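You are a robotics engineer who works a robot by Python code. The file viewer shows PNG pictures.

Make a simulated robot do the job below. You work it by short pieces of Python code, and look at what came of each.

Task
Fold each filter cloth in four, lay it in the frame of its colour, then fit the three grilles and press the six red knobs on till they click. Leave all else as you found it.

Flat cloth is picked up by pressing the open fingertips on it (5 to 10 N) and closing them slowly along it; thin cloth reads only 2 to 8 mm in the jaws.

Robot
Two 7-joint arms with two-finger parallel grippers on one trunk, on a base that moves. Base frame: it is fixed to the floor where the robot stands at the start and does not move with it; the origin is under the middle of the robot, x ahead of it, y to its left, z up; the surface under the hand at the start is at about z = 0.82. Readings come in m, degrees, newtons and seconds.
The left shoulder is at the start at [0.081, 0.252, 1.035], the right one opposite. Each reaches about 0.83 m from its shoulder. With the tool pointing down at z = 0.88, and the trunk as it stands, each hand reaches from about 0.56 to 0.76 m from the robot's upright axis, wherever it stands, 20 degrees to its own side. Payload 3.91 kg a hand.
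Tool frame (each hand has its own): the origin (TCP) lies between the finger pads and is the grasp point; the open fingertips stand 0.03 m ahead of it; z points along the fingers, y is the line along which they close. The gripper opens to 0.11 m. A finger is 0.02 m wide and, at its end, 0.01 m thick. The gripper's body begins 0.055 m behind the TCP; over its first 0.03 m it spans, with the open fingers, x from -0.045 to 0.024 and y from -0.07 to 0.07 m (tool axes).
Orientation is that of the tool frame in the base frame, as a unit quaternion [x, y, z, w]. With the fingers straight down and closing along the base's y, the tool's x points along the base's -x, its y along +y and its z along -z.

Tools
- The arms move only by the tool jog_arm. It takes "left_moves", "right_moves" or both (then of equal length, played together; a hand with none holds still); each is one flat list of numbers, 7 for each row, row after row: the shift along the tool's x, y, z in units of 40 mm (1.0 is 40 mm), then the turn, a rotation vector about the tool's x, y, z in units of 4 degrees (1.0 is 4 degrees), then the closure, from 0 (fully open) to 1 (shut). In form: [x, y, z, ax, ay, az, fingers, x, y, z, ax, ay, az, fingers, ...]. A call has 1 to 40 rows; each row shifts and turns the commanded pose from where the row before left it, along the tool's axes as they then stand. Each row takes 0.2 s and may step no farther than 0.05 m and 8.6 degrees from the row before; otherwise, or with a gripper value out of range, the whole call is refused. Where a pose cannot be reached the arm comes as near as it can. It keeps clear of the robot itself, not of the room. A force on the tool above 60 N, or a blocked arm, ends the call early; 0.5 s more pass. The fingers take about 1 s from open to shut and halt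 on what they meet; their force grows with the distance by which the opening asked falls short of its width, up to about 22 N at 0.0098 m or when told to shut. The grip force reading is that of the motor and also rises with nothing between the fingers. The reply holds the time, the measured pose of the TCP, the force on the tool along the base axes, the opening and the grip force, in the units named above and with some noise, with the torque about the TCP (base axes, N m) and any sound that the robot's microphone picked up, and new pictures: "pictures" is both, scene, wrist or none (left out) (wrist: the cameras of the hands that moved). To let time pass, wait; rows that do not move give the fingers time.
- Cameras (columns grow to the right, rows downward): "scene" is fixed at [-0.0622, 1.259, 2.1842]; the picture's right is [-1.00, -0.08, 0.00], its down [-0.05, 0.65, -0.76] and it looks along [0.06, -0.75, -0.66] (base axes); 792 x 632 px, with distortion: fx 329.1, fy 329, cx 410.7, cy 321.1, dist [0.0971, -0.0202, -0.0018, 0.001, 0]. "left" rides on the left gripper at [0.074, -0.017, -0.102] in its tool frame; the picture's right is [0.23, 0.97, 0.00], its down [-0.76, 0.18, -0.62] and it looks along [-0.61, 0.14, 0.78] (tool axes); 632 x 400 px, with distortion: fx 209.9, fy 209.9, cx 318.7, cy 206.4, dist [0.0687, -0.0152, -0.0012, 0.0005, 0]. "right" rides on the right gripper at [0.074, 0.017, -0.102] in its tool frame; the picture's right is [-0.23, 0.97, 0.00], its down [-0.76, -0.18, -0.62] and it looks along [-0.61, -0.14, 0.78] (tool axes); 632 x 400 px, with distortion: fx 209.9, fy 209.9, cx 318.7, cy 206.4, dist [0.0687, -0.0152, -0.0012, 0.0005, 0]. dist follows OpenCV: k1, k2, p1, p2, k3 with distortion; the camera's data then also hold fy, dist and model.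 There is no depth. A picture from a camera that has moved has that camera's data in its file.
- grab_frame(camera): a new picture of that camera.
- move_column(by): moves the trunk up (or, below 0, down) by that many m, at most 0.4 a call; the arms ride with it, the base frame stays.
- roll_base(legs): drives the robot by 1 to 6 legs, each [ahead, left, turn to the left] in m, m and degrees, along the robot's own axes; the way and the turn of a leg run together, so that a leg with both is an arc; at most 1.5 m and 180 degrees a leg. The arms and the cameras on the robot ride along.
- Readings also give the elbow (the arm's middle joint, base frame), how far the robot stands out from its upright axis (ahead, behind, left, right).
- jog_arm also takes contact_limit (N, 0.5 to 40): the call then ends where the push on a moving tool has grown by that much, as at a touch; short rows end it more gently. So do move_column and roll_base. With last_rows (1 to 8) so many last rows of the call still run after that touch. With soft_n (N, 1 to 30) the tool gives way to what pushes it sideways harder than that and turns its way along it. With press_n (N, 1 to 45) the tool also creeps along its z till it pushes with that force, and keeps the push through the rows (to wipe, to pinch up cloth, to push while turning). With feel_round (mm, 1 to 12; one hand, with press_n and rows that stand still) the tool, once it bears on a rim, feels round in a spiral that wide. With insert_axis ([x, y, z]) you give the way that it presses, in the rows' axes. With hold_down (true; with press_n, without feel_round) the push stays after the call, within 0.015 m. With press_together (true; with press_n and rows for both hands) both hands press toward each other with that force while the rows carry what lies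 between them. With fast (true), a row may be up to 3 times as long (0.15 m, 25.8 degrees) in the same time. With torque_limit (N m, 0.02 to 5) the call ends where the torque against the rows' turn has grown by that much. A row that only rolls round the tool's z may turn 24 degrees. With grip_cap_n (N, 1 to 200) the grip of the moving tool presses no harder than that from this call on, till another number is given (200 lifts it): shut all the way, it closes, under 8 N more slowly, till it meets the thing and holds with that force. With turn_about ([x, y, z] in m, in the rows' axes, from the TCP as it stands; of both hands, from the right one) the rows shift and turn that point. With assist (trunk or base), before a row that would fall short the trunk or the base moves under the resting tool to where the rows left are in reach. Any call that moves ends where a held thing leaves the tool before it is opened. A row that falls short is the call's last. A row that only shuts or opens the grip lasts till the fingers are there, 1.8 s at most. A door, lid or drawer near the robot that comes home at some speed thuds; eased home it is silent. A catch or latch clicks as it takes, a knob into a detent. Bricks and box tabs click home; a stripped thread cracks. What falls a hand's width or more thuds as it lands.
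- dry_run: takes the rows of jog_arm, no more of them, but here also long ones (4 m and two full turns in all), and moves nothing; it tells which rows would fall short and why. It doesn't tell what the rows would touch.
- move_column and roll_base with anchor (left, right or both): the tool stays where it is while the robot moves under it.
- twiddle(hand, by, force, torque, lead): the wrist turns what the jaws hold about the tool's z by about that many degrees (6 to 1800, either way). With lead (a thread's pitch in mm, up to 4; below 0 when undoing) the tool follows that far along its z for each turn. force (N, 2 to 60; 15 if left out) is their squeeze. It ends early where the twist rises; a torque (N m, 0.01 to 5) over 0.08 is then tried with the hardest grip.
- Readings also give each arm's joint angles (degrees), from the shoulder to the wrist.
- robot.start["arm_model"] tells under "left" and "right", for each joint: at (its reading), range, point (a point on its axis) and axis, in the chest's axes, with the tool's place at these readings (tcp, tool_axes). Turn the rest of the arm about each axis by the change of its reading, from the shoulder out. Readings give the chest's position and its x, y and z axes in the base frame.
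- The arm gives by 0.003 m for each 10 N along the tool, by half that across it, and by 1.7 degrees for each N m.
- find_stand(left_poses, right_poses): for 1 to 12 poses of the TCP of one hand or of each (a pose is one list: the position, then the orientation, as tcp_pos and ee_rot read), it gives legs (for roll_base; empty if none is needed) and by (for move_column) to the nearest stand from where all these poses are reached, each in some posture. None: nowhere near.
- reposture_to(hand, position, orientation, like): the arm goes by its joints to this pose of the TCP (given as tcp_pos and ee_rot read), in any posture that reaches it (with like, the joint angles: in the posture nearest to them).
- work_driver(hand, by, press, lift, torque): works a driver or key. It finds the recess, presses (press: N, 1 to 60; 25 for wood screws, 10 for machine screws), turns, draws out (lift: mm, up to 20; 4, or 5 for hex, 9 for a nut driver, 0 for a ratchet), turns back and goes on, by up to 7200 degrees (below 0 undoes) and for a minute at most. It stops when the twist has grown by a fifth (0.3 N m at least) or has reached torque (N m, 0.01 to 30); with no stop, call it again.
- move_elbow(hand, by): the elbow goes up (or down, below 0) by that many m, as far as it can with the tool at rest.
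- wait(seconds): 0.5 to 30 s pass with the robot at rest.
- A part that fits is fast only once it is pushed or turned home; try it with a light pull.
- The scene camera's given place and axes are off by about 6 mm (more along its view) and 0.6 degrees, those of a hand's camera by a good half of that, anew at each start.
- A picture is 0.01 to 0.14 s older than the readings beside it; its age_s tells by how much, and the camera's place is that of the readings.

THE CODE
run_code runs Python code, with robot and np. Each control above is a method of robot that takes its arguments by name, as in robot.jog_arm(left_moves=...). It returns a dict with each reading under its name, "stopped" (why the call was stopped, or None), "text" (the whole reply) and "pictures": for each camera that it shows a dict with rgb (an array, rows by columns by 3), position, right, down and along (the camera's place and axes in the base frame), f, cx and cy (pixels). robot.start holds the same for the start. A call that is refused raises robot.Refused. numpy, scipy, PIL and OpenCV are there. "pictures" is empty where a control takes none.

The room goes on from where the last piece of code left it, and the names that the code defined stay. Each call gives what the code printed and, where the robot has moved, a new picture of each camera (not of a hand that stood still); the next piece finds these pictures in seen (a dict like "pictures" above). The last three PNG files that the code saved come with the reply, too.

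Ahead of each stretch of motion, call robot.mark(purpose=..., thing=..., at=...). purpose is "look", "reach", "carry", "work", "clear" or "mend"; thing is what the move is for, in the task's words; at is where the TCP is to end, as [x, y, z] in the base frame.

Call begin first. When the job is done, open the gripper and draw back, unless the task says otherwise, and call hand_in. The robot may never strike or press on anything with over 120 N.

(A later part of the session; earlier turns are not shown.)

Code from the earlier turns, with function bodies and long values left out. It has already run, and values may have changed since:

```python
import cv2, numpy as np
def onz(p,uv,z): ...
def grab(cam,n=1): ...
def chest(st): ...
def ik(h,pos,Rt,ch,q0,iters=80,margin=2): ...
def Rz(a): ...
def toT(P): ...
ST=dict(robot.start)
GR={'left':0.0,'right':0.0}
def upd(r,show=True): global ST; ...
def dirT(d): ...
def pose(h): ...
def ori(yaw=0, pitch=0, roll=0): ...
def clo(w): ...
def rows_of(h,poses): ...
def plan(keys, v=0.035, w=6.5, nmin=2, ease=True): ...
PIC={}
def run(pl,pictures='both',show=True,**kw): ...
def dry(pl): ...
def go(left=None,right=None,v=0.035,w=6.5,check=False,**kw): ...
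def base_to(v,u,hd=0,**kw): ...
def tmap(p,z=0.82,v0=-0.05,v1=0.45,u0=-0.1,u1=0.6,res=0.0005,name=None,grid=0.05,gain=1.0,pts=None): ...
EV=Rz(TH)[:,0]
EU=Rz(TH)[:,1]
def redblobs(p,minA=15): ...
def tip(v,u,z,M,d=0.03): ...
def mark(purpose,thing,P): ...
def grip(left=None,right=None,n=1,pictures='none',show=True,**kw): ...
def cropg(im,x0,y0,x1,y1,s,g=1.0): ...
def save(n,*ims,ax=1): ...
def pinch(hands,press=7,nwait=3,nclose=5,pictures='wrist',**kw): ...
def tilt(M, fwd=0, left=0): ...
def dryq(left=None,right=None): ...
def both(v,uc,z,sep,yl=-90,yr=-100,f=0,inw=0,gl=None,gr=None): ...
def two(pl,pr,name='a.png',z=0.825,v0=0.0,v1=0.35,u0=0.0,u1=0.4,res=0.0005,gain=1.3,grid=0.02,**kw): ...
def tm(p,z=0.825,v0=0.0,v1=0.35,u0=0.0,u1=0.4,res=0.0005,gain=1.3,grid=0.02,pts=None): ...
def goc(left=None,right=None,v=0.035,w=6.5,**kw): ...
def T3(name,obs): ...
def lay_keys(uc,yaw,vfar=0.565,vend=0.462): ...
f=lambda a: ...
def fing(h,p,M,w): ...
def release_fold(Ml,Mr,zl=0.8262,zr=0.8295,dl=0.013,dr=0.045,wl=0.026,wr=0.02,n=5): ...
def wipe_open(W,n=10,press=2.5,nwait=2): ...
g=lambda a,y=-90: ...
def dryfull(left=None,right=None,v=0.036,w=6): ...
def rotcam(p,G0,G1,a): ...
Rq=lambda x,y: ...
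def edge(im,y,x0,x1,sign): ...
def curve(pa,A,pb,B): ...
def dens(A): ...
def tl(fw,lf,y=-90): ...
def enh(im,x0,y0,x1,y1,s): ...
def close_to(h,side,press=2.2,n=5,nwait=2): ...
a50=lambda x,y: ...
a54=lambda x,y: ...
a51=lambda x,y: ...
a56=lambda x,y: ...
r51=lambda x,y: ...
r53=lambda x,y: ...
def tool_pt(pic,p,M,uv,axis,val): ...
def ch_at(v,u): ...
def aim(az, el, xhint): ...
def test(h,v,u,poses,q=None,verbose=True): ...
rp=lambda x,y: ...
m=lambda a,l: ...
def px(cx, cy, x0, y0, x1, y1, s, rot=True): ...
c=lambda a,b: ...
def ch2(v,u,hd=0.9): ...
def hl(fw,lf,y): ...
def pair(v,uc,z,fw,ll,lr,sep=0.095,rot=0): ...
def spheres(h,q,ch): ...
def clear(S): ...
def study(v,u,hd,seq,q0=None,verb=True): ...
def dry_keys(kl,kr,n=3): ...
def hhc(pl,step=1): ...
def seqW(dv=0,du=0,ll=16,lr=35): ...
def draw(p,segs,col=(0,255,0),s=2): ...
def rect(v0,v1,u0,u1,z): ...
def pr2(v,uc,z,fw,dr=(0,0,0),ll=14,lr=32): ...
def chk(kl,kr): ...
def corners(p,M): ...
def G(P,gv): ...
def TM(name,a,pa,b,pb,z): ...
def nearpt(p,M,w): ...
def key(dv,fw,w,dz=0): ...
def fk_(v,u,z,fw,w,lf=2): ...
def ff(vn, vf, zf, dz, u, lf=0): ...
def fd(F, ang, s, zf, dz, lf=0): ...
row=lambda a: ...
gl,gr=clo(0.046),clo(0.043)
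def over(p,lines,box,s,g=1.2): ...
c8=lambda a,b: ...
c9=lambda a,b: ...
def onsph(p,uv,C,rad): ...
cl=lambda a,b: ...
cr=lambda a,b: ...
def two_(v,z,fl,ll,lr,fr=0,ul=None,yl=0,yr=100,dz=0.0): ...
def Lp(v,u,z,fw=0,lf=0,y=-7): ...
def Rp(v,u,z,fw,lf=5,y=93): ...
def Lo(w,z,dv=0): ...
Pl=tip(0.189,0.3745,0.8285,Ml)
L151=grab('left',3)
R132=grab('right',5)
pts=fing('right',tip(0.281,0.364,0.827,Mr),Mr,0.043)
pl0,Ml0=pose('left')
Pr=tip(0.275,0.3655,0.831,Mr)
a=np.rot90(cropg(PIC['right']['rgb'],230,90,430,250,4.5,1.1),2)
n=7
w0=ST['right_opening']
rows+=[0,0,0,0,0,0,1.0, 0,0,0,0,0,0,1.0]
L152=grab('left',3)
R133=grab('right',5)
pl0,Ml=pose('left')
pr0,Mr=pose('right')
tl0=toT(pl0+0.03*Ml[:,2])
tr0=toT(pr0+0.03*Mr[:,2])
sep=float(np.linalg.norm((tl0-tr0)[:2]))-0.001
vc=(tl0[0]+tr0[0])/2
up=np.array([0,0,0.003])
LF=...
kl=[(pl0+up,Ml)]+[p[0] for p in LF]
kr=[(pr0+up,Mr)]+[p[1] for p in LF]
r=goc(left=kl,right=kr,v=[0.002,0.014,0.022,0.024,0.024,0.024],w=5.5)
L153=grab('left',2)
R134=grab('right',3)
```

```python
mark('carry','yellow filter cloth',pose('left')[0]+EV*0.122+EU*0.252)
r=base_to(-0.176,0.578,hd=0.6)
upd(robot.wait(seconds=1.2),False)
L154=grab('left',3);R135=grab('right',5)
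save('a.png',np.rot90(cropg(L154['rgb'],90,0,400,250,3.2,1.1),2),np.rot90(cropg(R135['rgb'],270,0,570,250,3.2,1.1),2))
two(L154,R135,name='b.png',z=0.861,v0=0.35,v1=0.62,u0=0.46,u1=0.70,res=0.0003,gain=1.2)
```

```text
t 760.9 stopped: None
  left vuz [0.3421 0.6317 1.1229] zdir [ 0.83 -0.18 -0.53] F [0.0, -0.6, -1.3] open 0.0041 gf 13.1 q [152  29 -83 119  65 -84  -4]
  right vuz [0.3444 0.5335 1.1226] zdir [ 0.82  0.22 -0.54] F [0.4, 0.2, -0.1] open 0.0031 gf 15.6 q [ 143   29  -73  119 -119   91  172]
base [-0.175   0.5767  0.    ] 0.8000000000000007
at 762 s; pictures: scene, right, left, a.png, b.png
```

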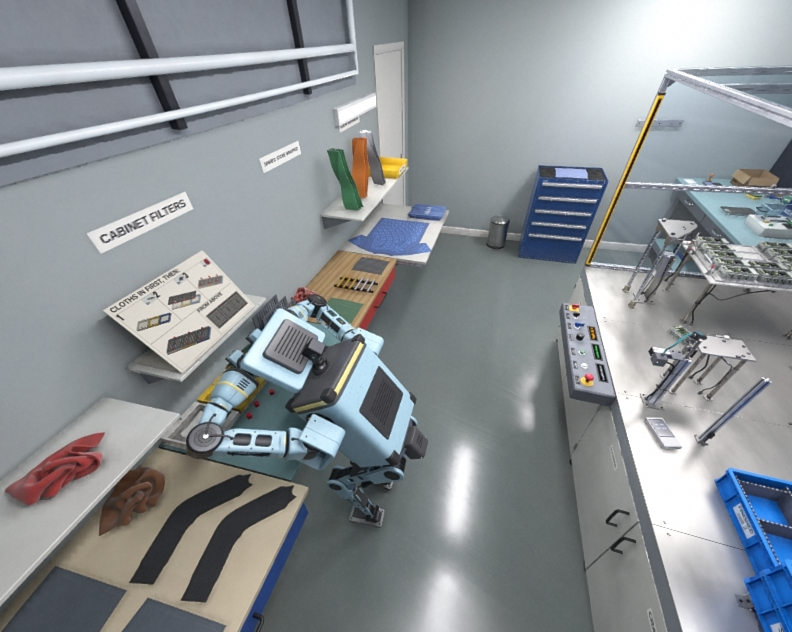

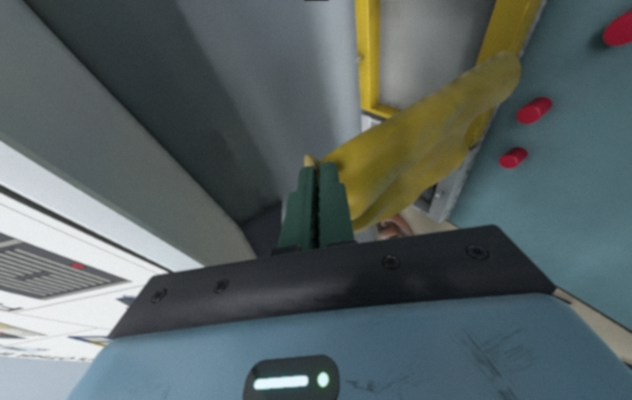

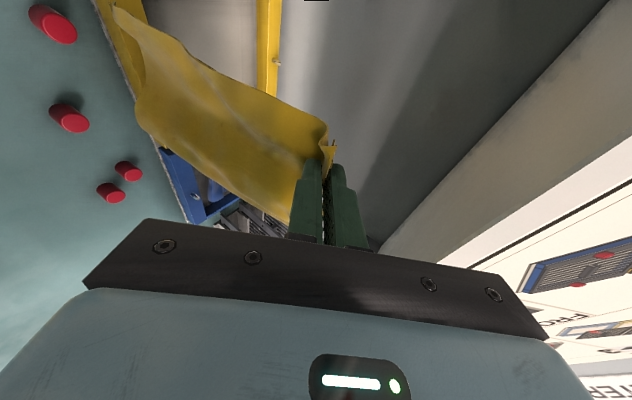

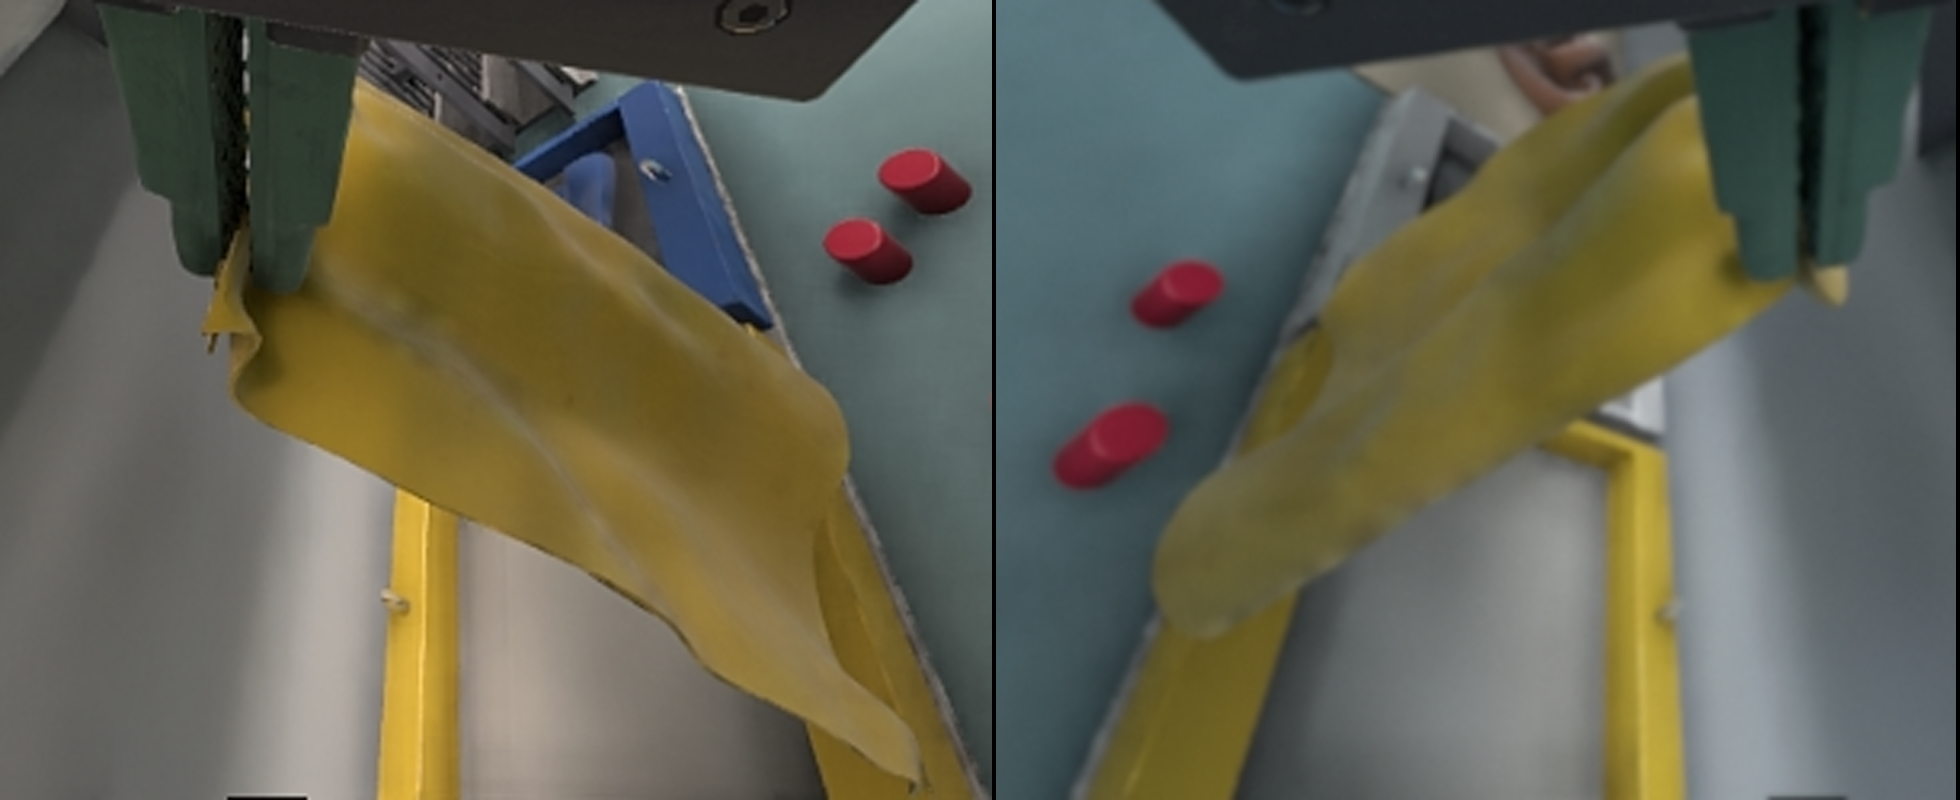

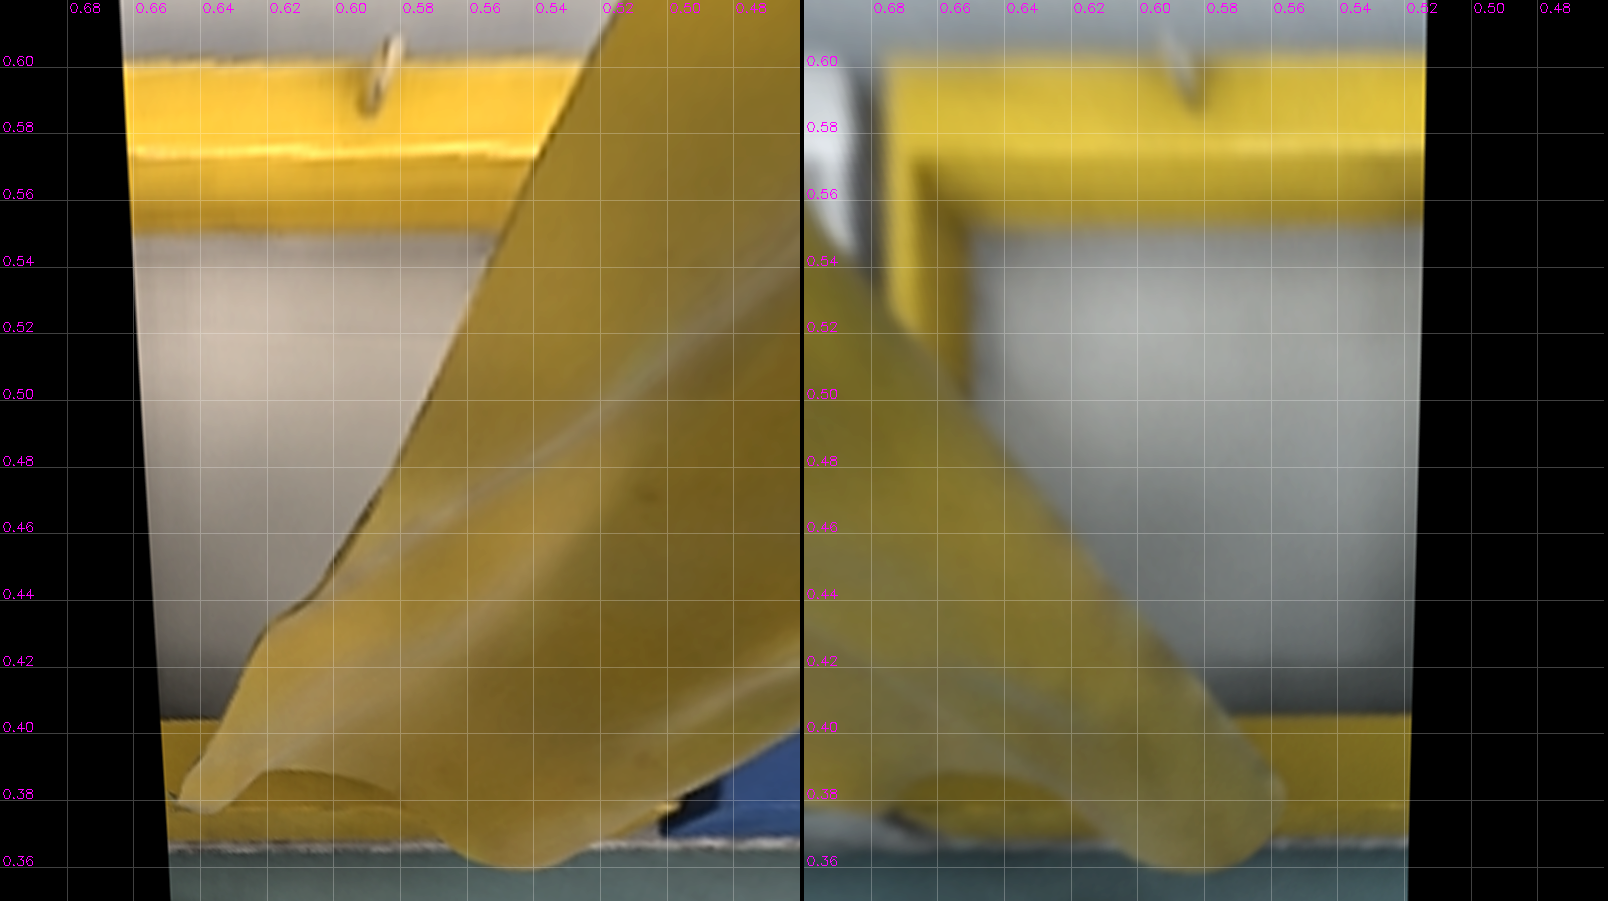

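```python
TM('open corner',L154,(0.377,0.640),R135,(0.376,0.678),0.861)
TM('spine low',L154,(0.3595,0.543),R135,(0.359,0.584),0.861)
TM('mid',L154,(0.389,0.615),R135,(0.388,0.65),0.861)
TM('pin base',L154,(0.588,0.589),R135,(0.590,0.583),0.861)
cl=lambda a,b: px(a,b,90,0,400,250,3.2); cr=lambda a,b: px(a-996,b,270,0,570,250,3.2)
for vv in(0.365,0.372,0.38):
  for nm,p,uv in[('left top edge',L154,cl(235,400)),('left low tip',L154,cl(912,785)),('spine low edge',R135,cr(1210,637)),('spine mid edge',R135,cr(1530,452)),('spine edge from left',L154,cl(820,385))]:
    o=p['position']; d=onz(p,uv,0.9)[0]-o; s=(vv-toT(o)[0])/dirT(d)[0]; print(vv,nm,toT(o+s*d).round(3))
for h in('left','right'): p,M=pose(h); print(toT(p+0.03*M[:,2]))
```

```text
open corner [0.3631 0.65   0.8955] [[np.float64(-0.2), np.float64(-0.0)], [np.float64(-0.1), np.float64(0.0)]]
spine low [0.3471 0.5658 0.8979] [[np.float64(0.1), np.float64(-0.0)], [np.float64(0.2), np.float64(0.0)]]
mid [0.3747 0.627  0.8931] [[np.float64(-0.2), np.float64(-0.0)], [np.float64(-0.1), np.float64(0.0)]]
pin base [0.596  0.5859 0.8547] [[np.float64(0.4), np.float64(0.1)], [np.float64(0.4), np.float64(-0.1)]]
0.365 left top edge [0.365 0.665 1.102]
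0.365 left low tip [0.365 0.658 0.9  ]
0.365 spine low edge [0.365 0.538 0.907]
0.365 spine mid edge [0.365 0.529 1.028]
0.365 spine edge from left [0.365 0.526 0.852]
0.372 left top edge [0.372 0.661 1.099]
0.372 left low tip [0.372 0.653 0.883]
0.372 spine low edge [0.372 0.545 0.89 ]
0.372 spine mid edge [0.372 0.535 1.019]
0.372 spine edge from left [0.372 0.513 0.832]
0.38 left top edge [0.38  0.656 1.095]
0.38 left low tip [0.38  0.648 0.864]
0.38 spine low edge [0.38  0.553 0.87 ]
0.38 spine mid edge [0.38  0.542 1.009]
0.38 spine edge from left [0.38  0.498 0.809]
[0.3672 0.6272 1.1067]
[0.3691 0.541  1.1062]
at 762 s; pictures: none, as the robot has not moved
```

```python
uc=0.574
def PP(v,z,fw,ll=-11,lr=12,u=None): return pair(v,uc if u is None else u,z,fw,ll,lr,sep,0)
K=[PP(0.42,1.101,68),PP(0.49,1.082,72),PP(0.553,1.06,70),PP(0.562,1.045,68),PP(0.553,1.028,64),PP(0.518,0.99,57),PP(0.478,0.951,47),PP(0.443,0.917,38)]
kl=[p[0] for p in K]; kr=[p[1] for p in K]
print(chk(kl,kr),dryfull(left=kl,right=kr,v=0.018,w=5))
print(min(corners(k[0],k[1])[:,2].min() for k in kl+kr),max(corners(k[0],k[1])[:,2].max() for k in kl+kr))
```

```text
((0.013, 'shelf9'), (0.013, 'shelf10'), 0.036) (22, 'every row is in reach')
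0.9416454523038942 1.2022742224997098
at 762 s; pictures: scene
```

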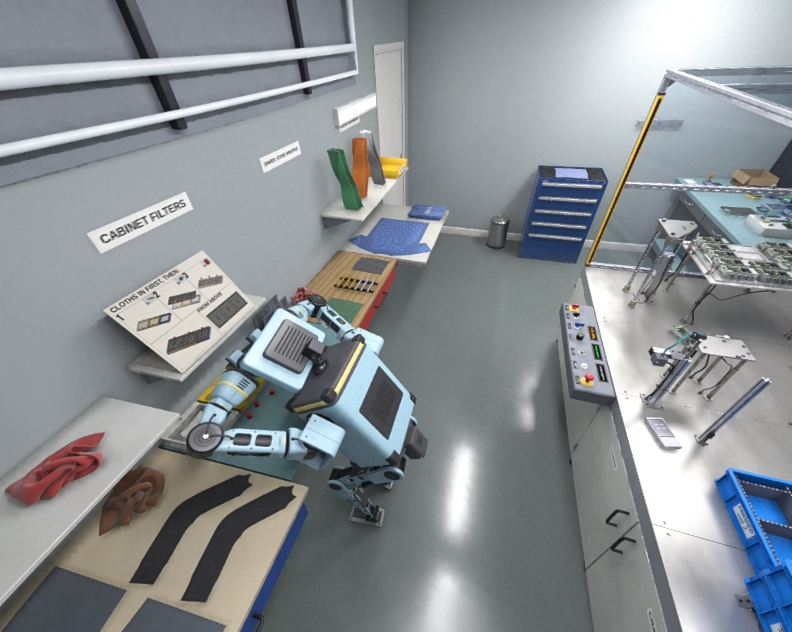

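```python
K=[PP(0.385,1.104,66),PP(0.425,1.097,75),PP(0.485,1.07,75),PP(0.553,1.056,72),PP(0.562,1.044,69),PP(0.553,1.028,64),PP(0.518,0.99,57),PP(0.478,0.951,47),PP(0.443,0.917,38)]
kl=[p[0] for p in K]; kr=[p[1] for p in K]
c_=chk(kl,kr); print(c_,dryfull(left=kl,right=kr,v=0.016,w=5))
if min(c_[0][0],c_[1][0])>0.019:
    mark('work','yellow filter cloth, second fold in its frame',kl[-1][0])
    r=goc(left=kl,right=kr,v=[0.014,0.016,0.018,0.014,0.007,0.009,0.016,0.018,0.016],w=5)
    L155=grab('left',3);R136=grab('right',5)
    save('a.png',np.rot90(cropg(L155['rgb'],200,0,500,250,3.2,1.15),2),np.rot90(cropg(R136['rgb'],150,0,450,250,3.2,1.15),2))
    two(L155,R136,name='b.png',z=0.836,v0=0.39,v1=0.60,u0=0.48,u1=0.69,res=0.0003,gain=1.2)
```

```text
((0.03, 'shelf9'), (0.03, 'shelf10'), 0.036) (26, 'every row is in reach')
t 767.9 stopped: None
  left vuz [0.4244 0.6218 0.9402] zdir [ 0.61 -0.19 -0.77] F [0.0, -0.2, -0.8] open 0.0041 gf 13.2 q [136  25 -95 103  65 -69 -10]
  right vuz [0.4247 0.5243 0.9397] zdir [ 0.6   0.21 -0.77] F [0.3, -0.2, 0.1] open 0.0031 gf 15.4 q [ 120   28  -75  106 -124   82  162]
  | left joints allow a turn about the tool's z of: [170.0, -240.0]
  | right joints allow a turn about the tool's z of: [40.0, -350.0]
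at 768 s; pictures: scene, right, left, a.png, b.png
```

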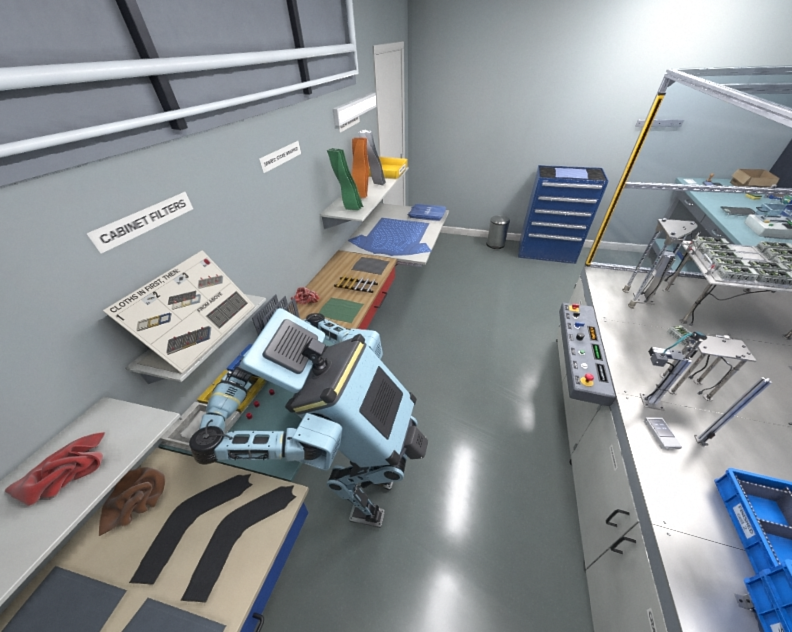

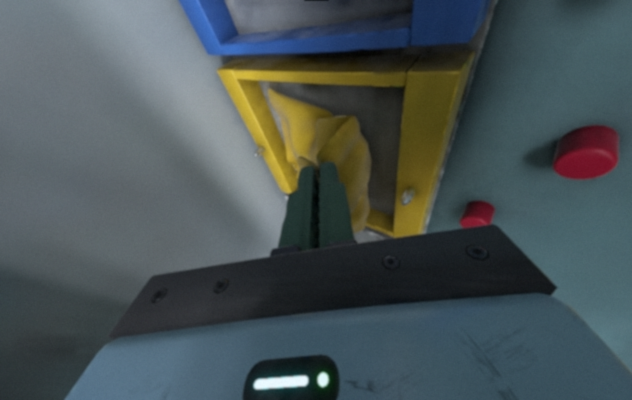

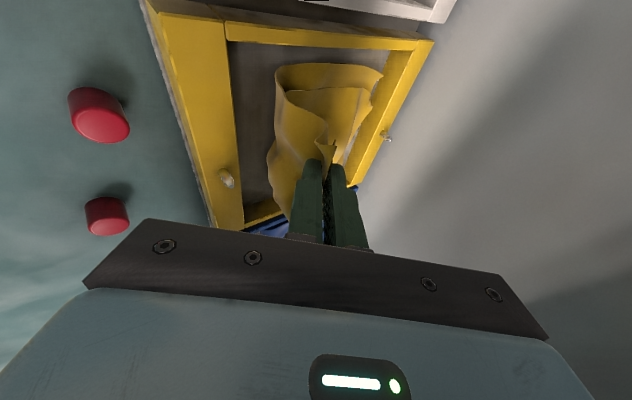

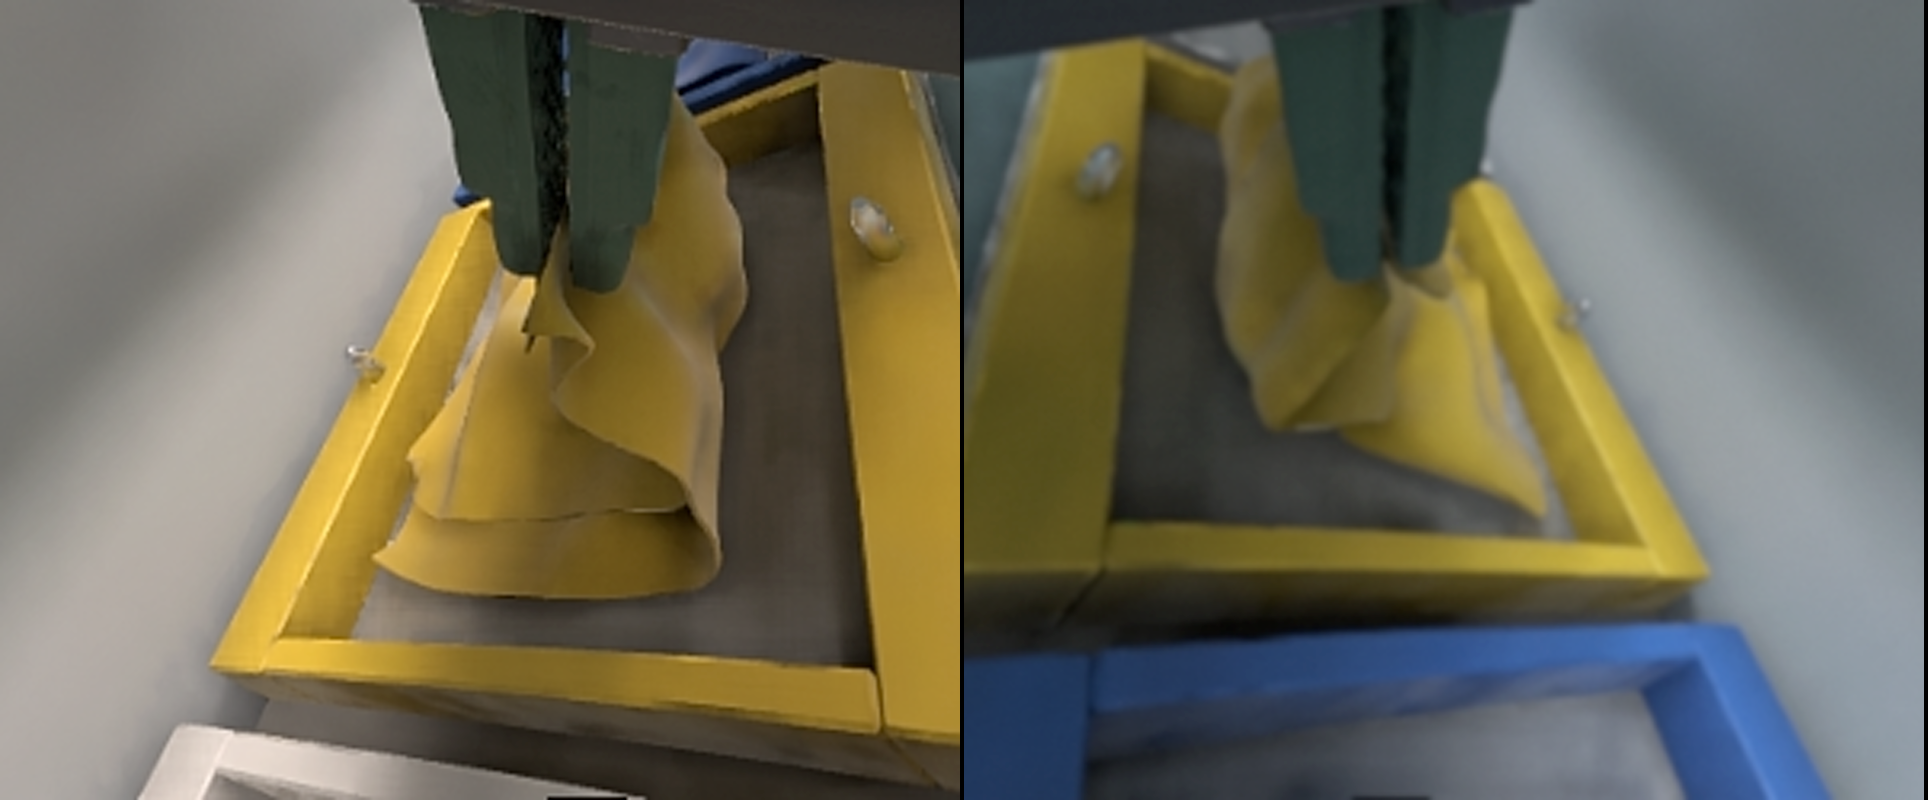

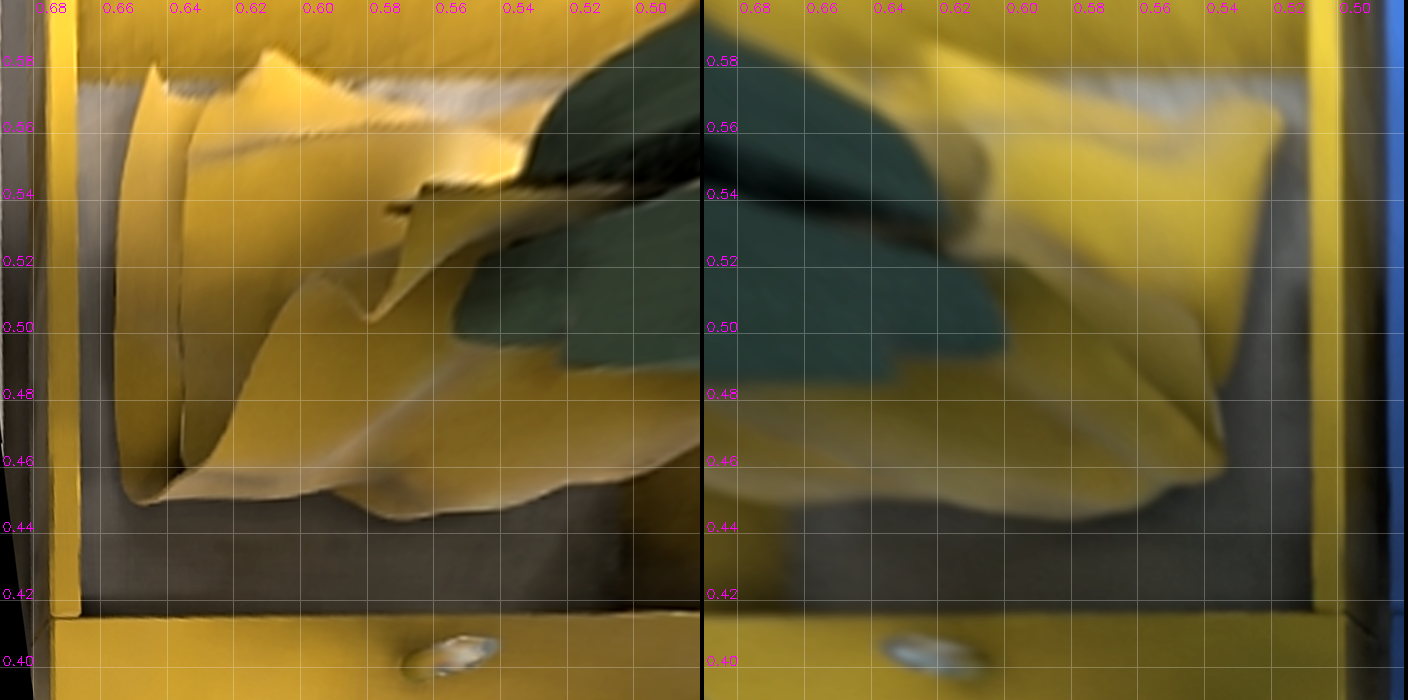

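```python
K=[PP(0.436,0.934,41),PP(0.426,0.944,42),PP(0.424,0.925,39),PP(0.434,0.91,35)]
kl=[p[0] for p in K]; kr=[p[1] for p in K]
print(chk(kl,kr),dryfull(left=kl,right=kr,v=0.01,w=5))
mark('work','yellow filter cloth, second fold in its frame',kl[-1][0])
r=goc(left=kl,right=kr,v=0.009,w=4)
L156=grab('left',3);R137=grab('right',5)
save('a.png',np.rot90(cropg(L156['rgb'],200,0,500,250,3.2,1.15),2),np.rot90(cropg(R137['rgb'],150,0,450,250,3.2,1.15),2))
two(L156,R137,name='b.png',z=0.836,v0=0.39,v1=0.60,u0=0.48,u1=0.69,res=0.0003,gain=1.2)
```

```text
((0.066, 'lshelf6'), (0.092, 'shelf0'), 0.036) (9, 'every row is in reach')
t 770.3 stopped: None
  left vuz [0.4176 0.6231 0.9344] zdir [ 0.56 -0.19 -0.8 ] F [0.2, -0.3, -0.8] open 0.0041 gf 14.0 q [136  25 -95 103  68 -69 -11]
  right vuz [0.4167 0.5255 0.9349] zdir [ 0.56  0.21 -0.8 ] F [0.3, -0.1, 0.5] open 0.0031 gf 15.5 q [ 120   28  -75  106 -121   83  162]
  | left joints allow a turn about the tool's z of: [170.0, -240.0]
  | right joints allow a turn about the tool's z of: [40.0, -350.0]
at 771 s; pictures: scene, right, left, a.png, b.png
```

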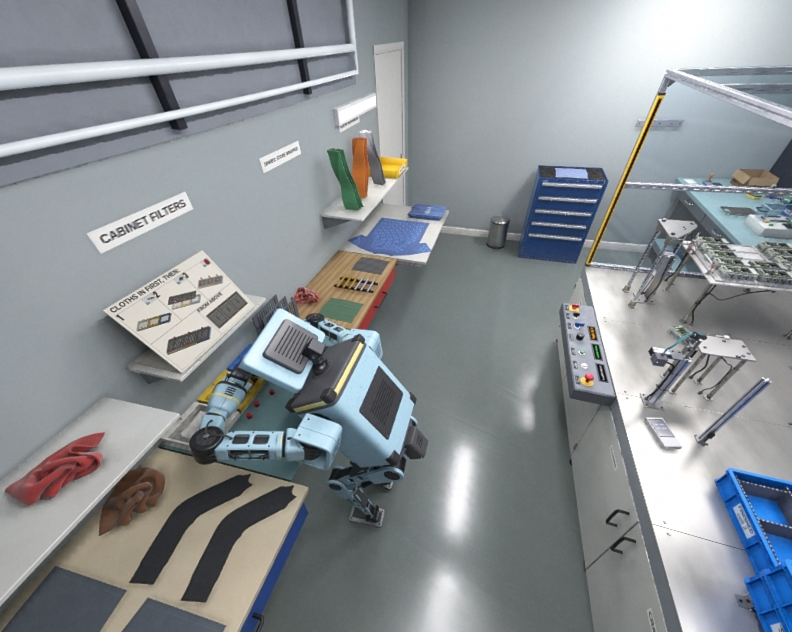

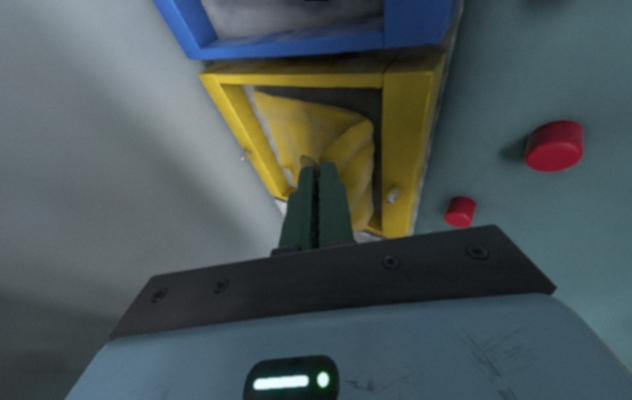

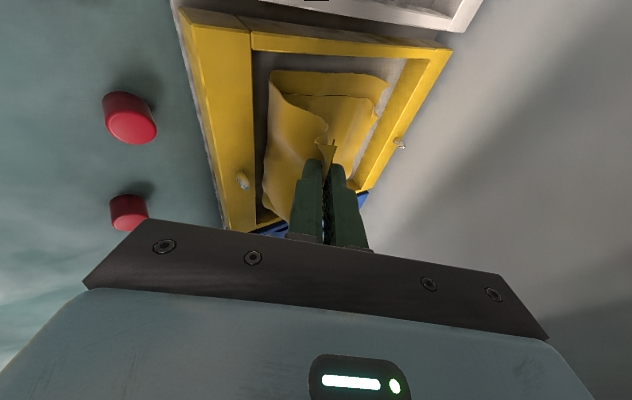

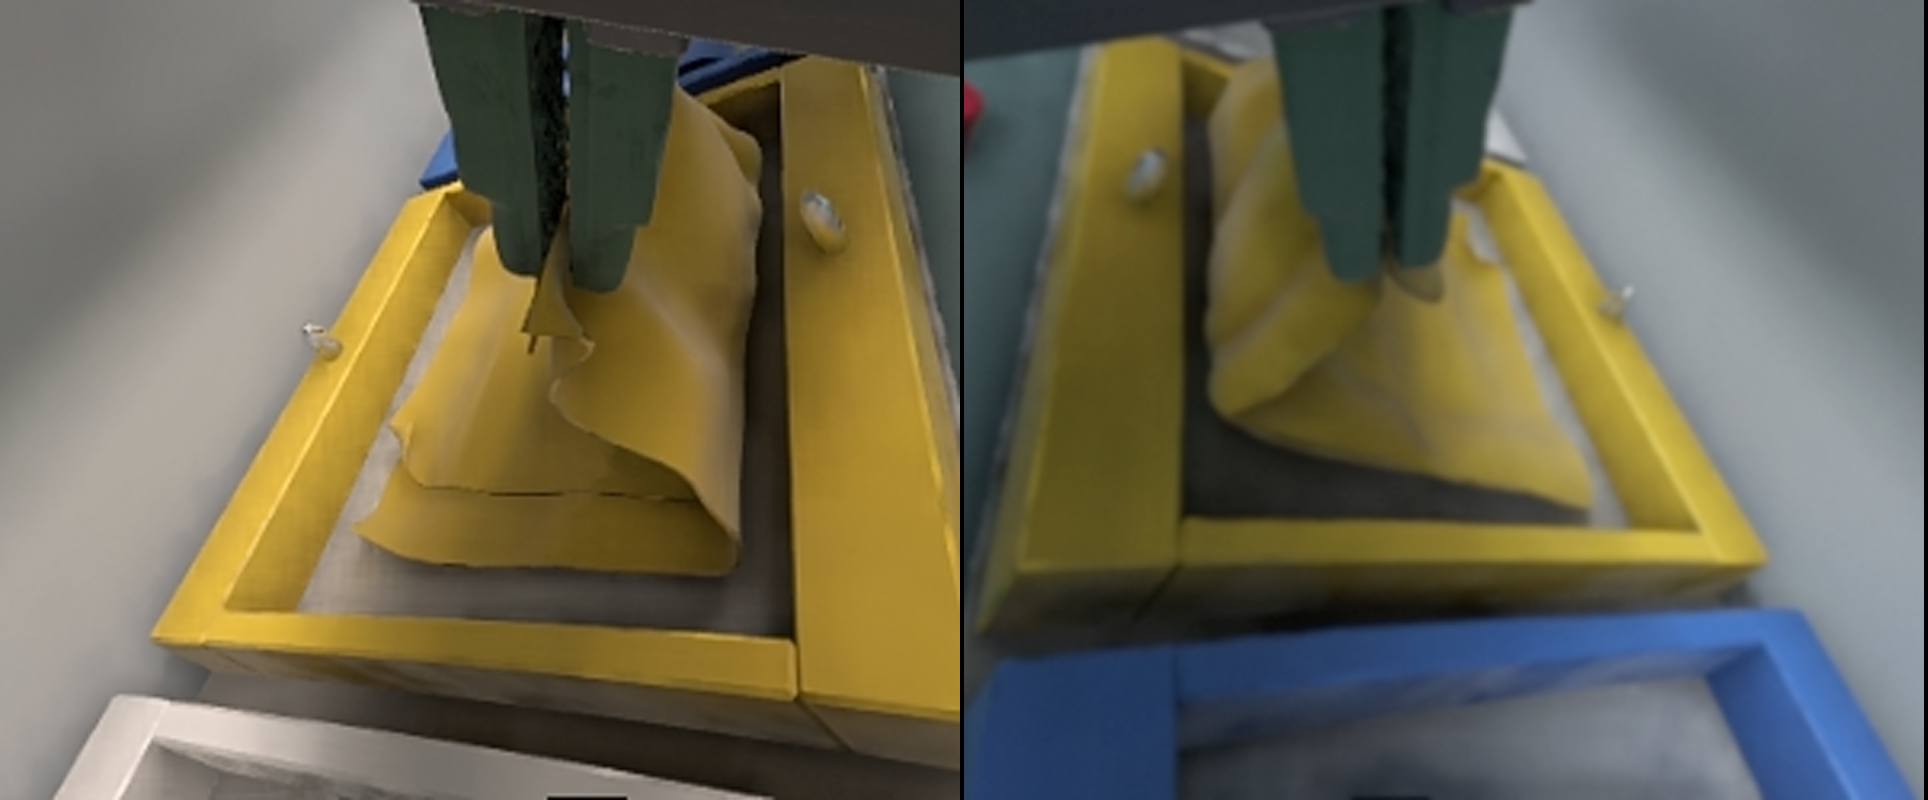

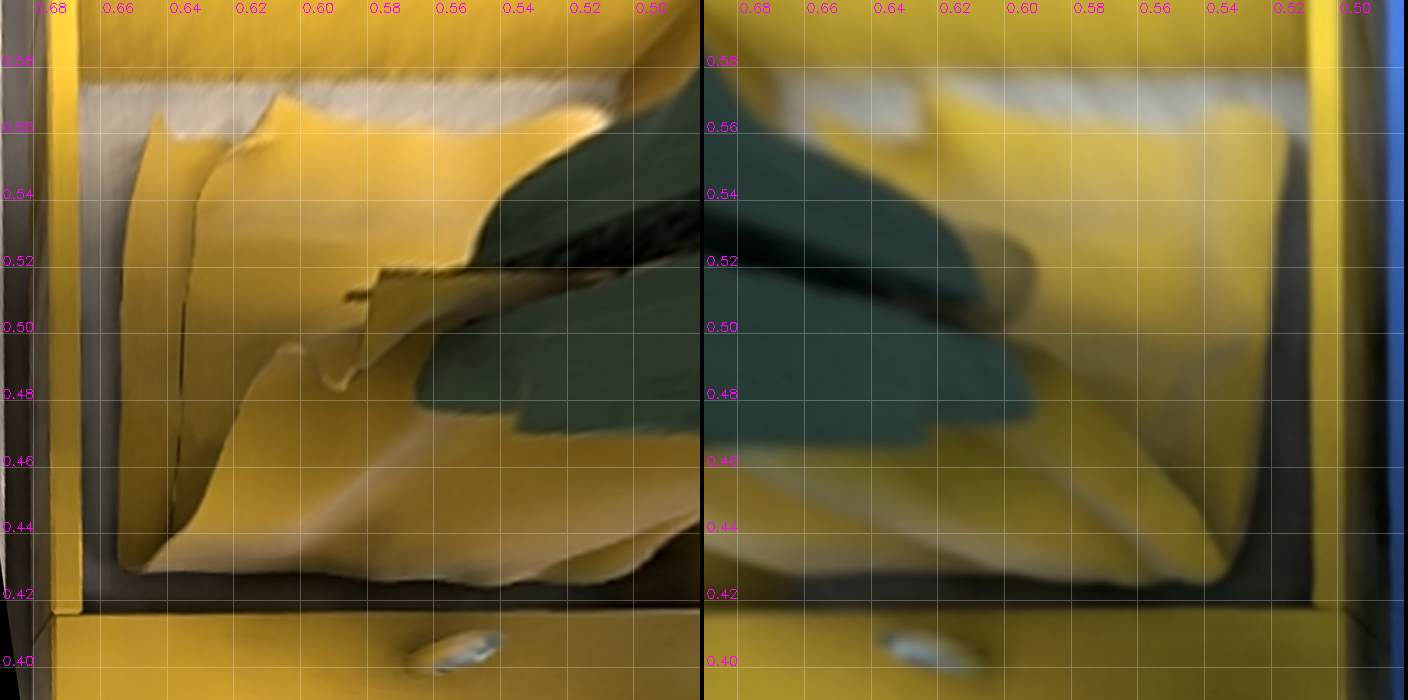

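```python
def PO(vn,z,w,fw,gv=None):
    # near finger's inner face at vn, height z; opening w
    a,b=pair(vn+w/2*np.cos(np.radians(fw)),uc,z+w/2*np.sin(np.radians(fw)),fw,-11,12,sep,0); gv=clo(w) if gv is None else gv
    return a+(gv,),b+(gv,)
K=[PP(0.456,0.904,29),PP(0.483,0.883,21),PP(0.498,0.861,12),PP(0.502,0.845,6)]
for fe in(0,2,4,6):
    K2=[PO(0.501,0.839,0.003,fe+1,1.0),PO(0.501,0.839,0.025,fe),PO(0.501,0.839,0.048,fe)]
    kl=[p[0] for p in K+K2]; kr=[p[1] for p in K+K2]
    print(fe,chk(kl,kr),dryfull(left=kl,right=kr,v=0.015,w=5)[1][:100],[ik(h,*k[-1][:2],chest(ST),ST[h+'_joint angles'],iters=200)[0][3].round() for h,k in(('left',kl),('right',kr))])
```

```text
0 ((0.023, 'wall9'), (0.021, 'wall10'), 0.036) left hand would fall short: row 12 (row 12: the arm is stretched; short by 0.004 m and 0.0 degrees;  [np.float64(11.0), np.float64(29.0)]
2 ((0.025, 'wall9'), (0.025, 'wall10'), 0.036) every row is in reach [np.float64(24.0), np.float64(36.0)]
4 ((0.029, 'wall9'), (0.028, 'wall10'), 0.036) every row is in reach [np.float64(33.0), np.float64(41.0)]
6 ((0.032, 'wall9'), (0.032, 'wall10'), 0.036) every row is in reach [np.float64(38.0), np.float64(46.0)]
at 771 s; pictures: scene
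```

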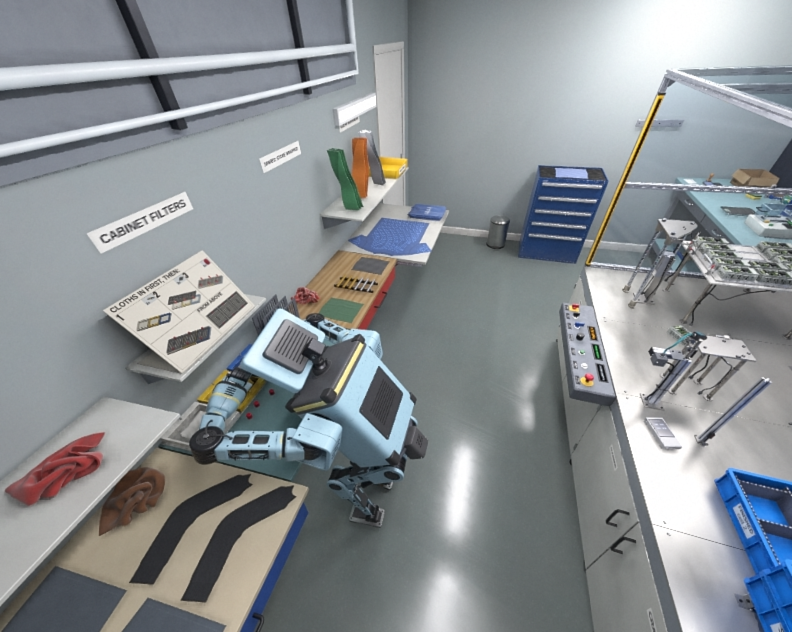

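```python
kl=[p[0] for p in K]; kr=[p[1] for p in K]
mark('work','yellow filter cloth, second fold in its frame',kl[-1][0])
r=goc(left=kl,right=kr,v=[0.014,0.016,0.013,0.008],w=4.5)
L157=grab('left',3);R138=grab('right',5)
save('a.png',np.rot90(cropg(L157['rgb'],200,50,460,250,3.7,1.2),2),np.rot90(cropg(R138['rgb'],190,50,450,250,3.7,1.2),2))
two(L157,R138,name='b.png',z=0.838,v0=0.39,v1=0.60,u0=0.48,u1=0.69,res=0.0003,gain=1.25)
```

```text
t 773.1 stopped: None
  left vuz [0.4979 0.6214 0.8739] zdir [ 0.1  -0.19 -0.98] F [-0.1, -1.0, -0.6] open 0.0041 gf 13.9 q [127   7 -90  52  96 -80 -47]
  right vuz [0.4993 0.5246 0.8737] zdir [ 0.11  0.21 -0.97] F [0.6, 0.4, 0.5] open 0.0031 gf 14.9 q [119  11 -72  57 -99  88 134]
  | left joints allow a turn about the tool's z of: [120.0, -220.0]
  | right joints allow a turn about the tool's z of: [40.0, -300.0]
at 773 s; pictures: scene, right, left, a.png, b.png
```

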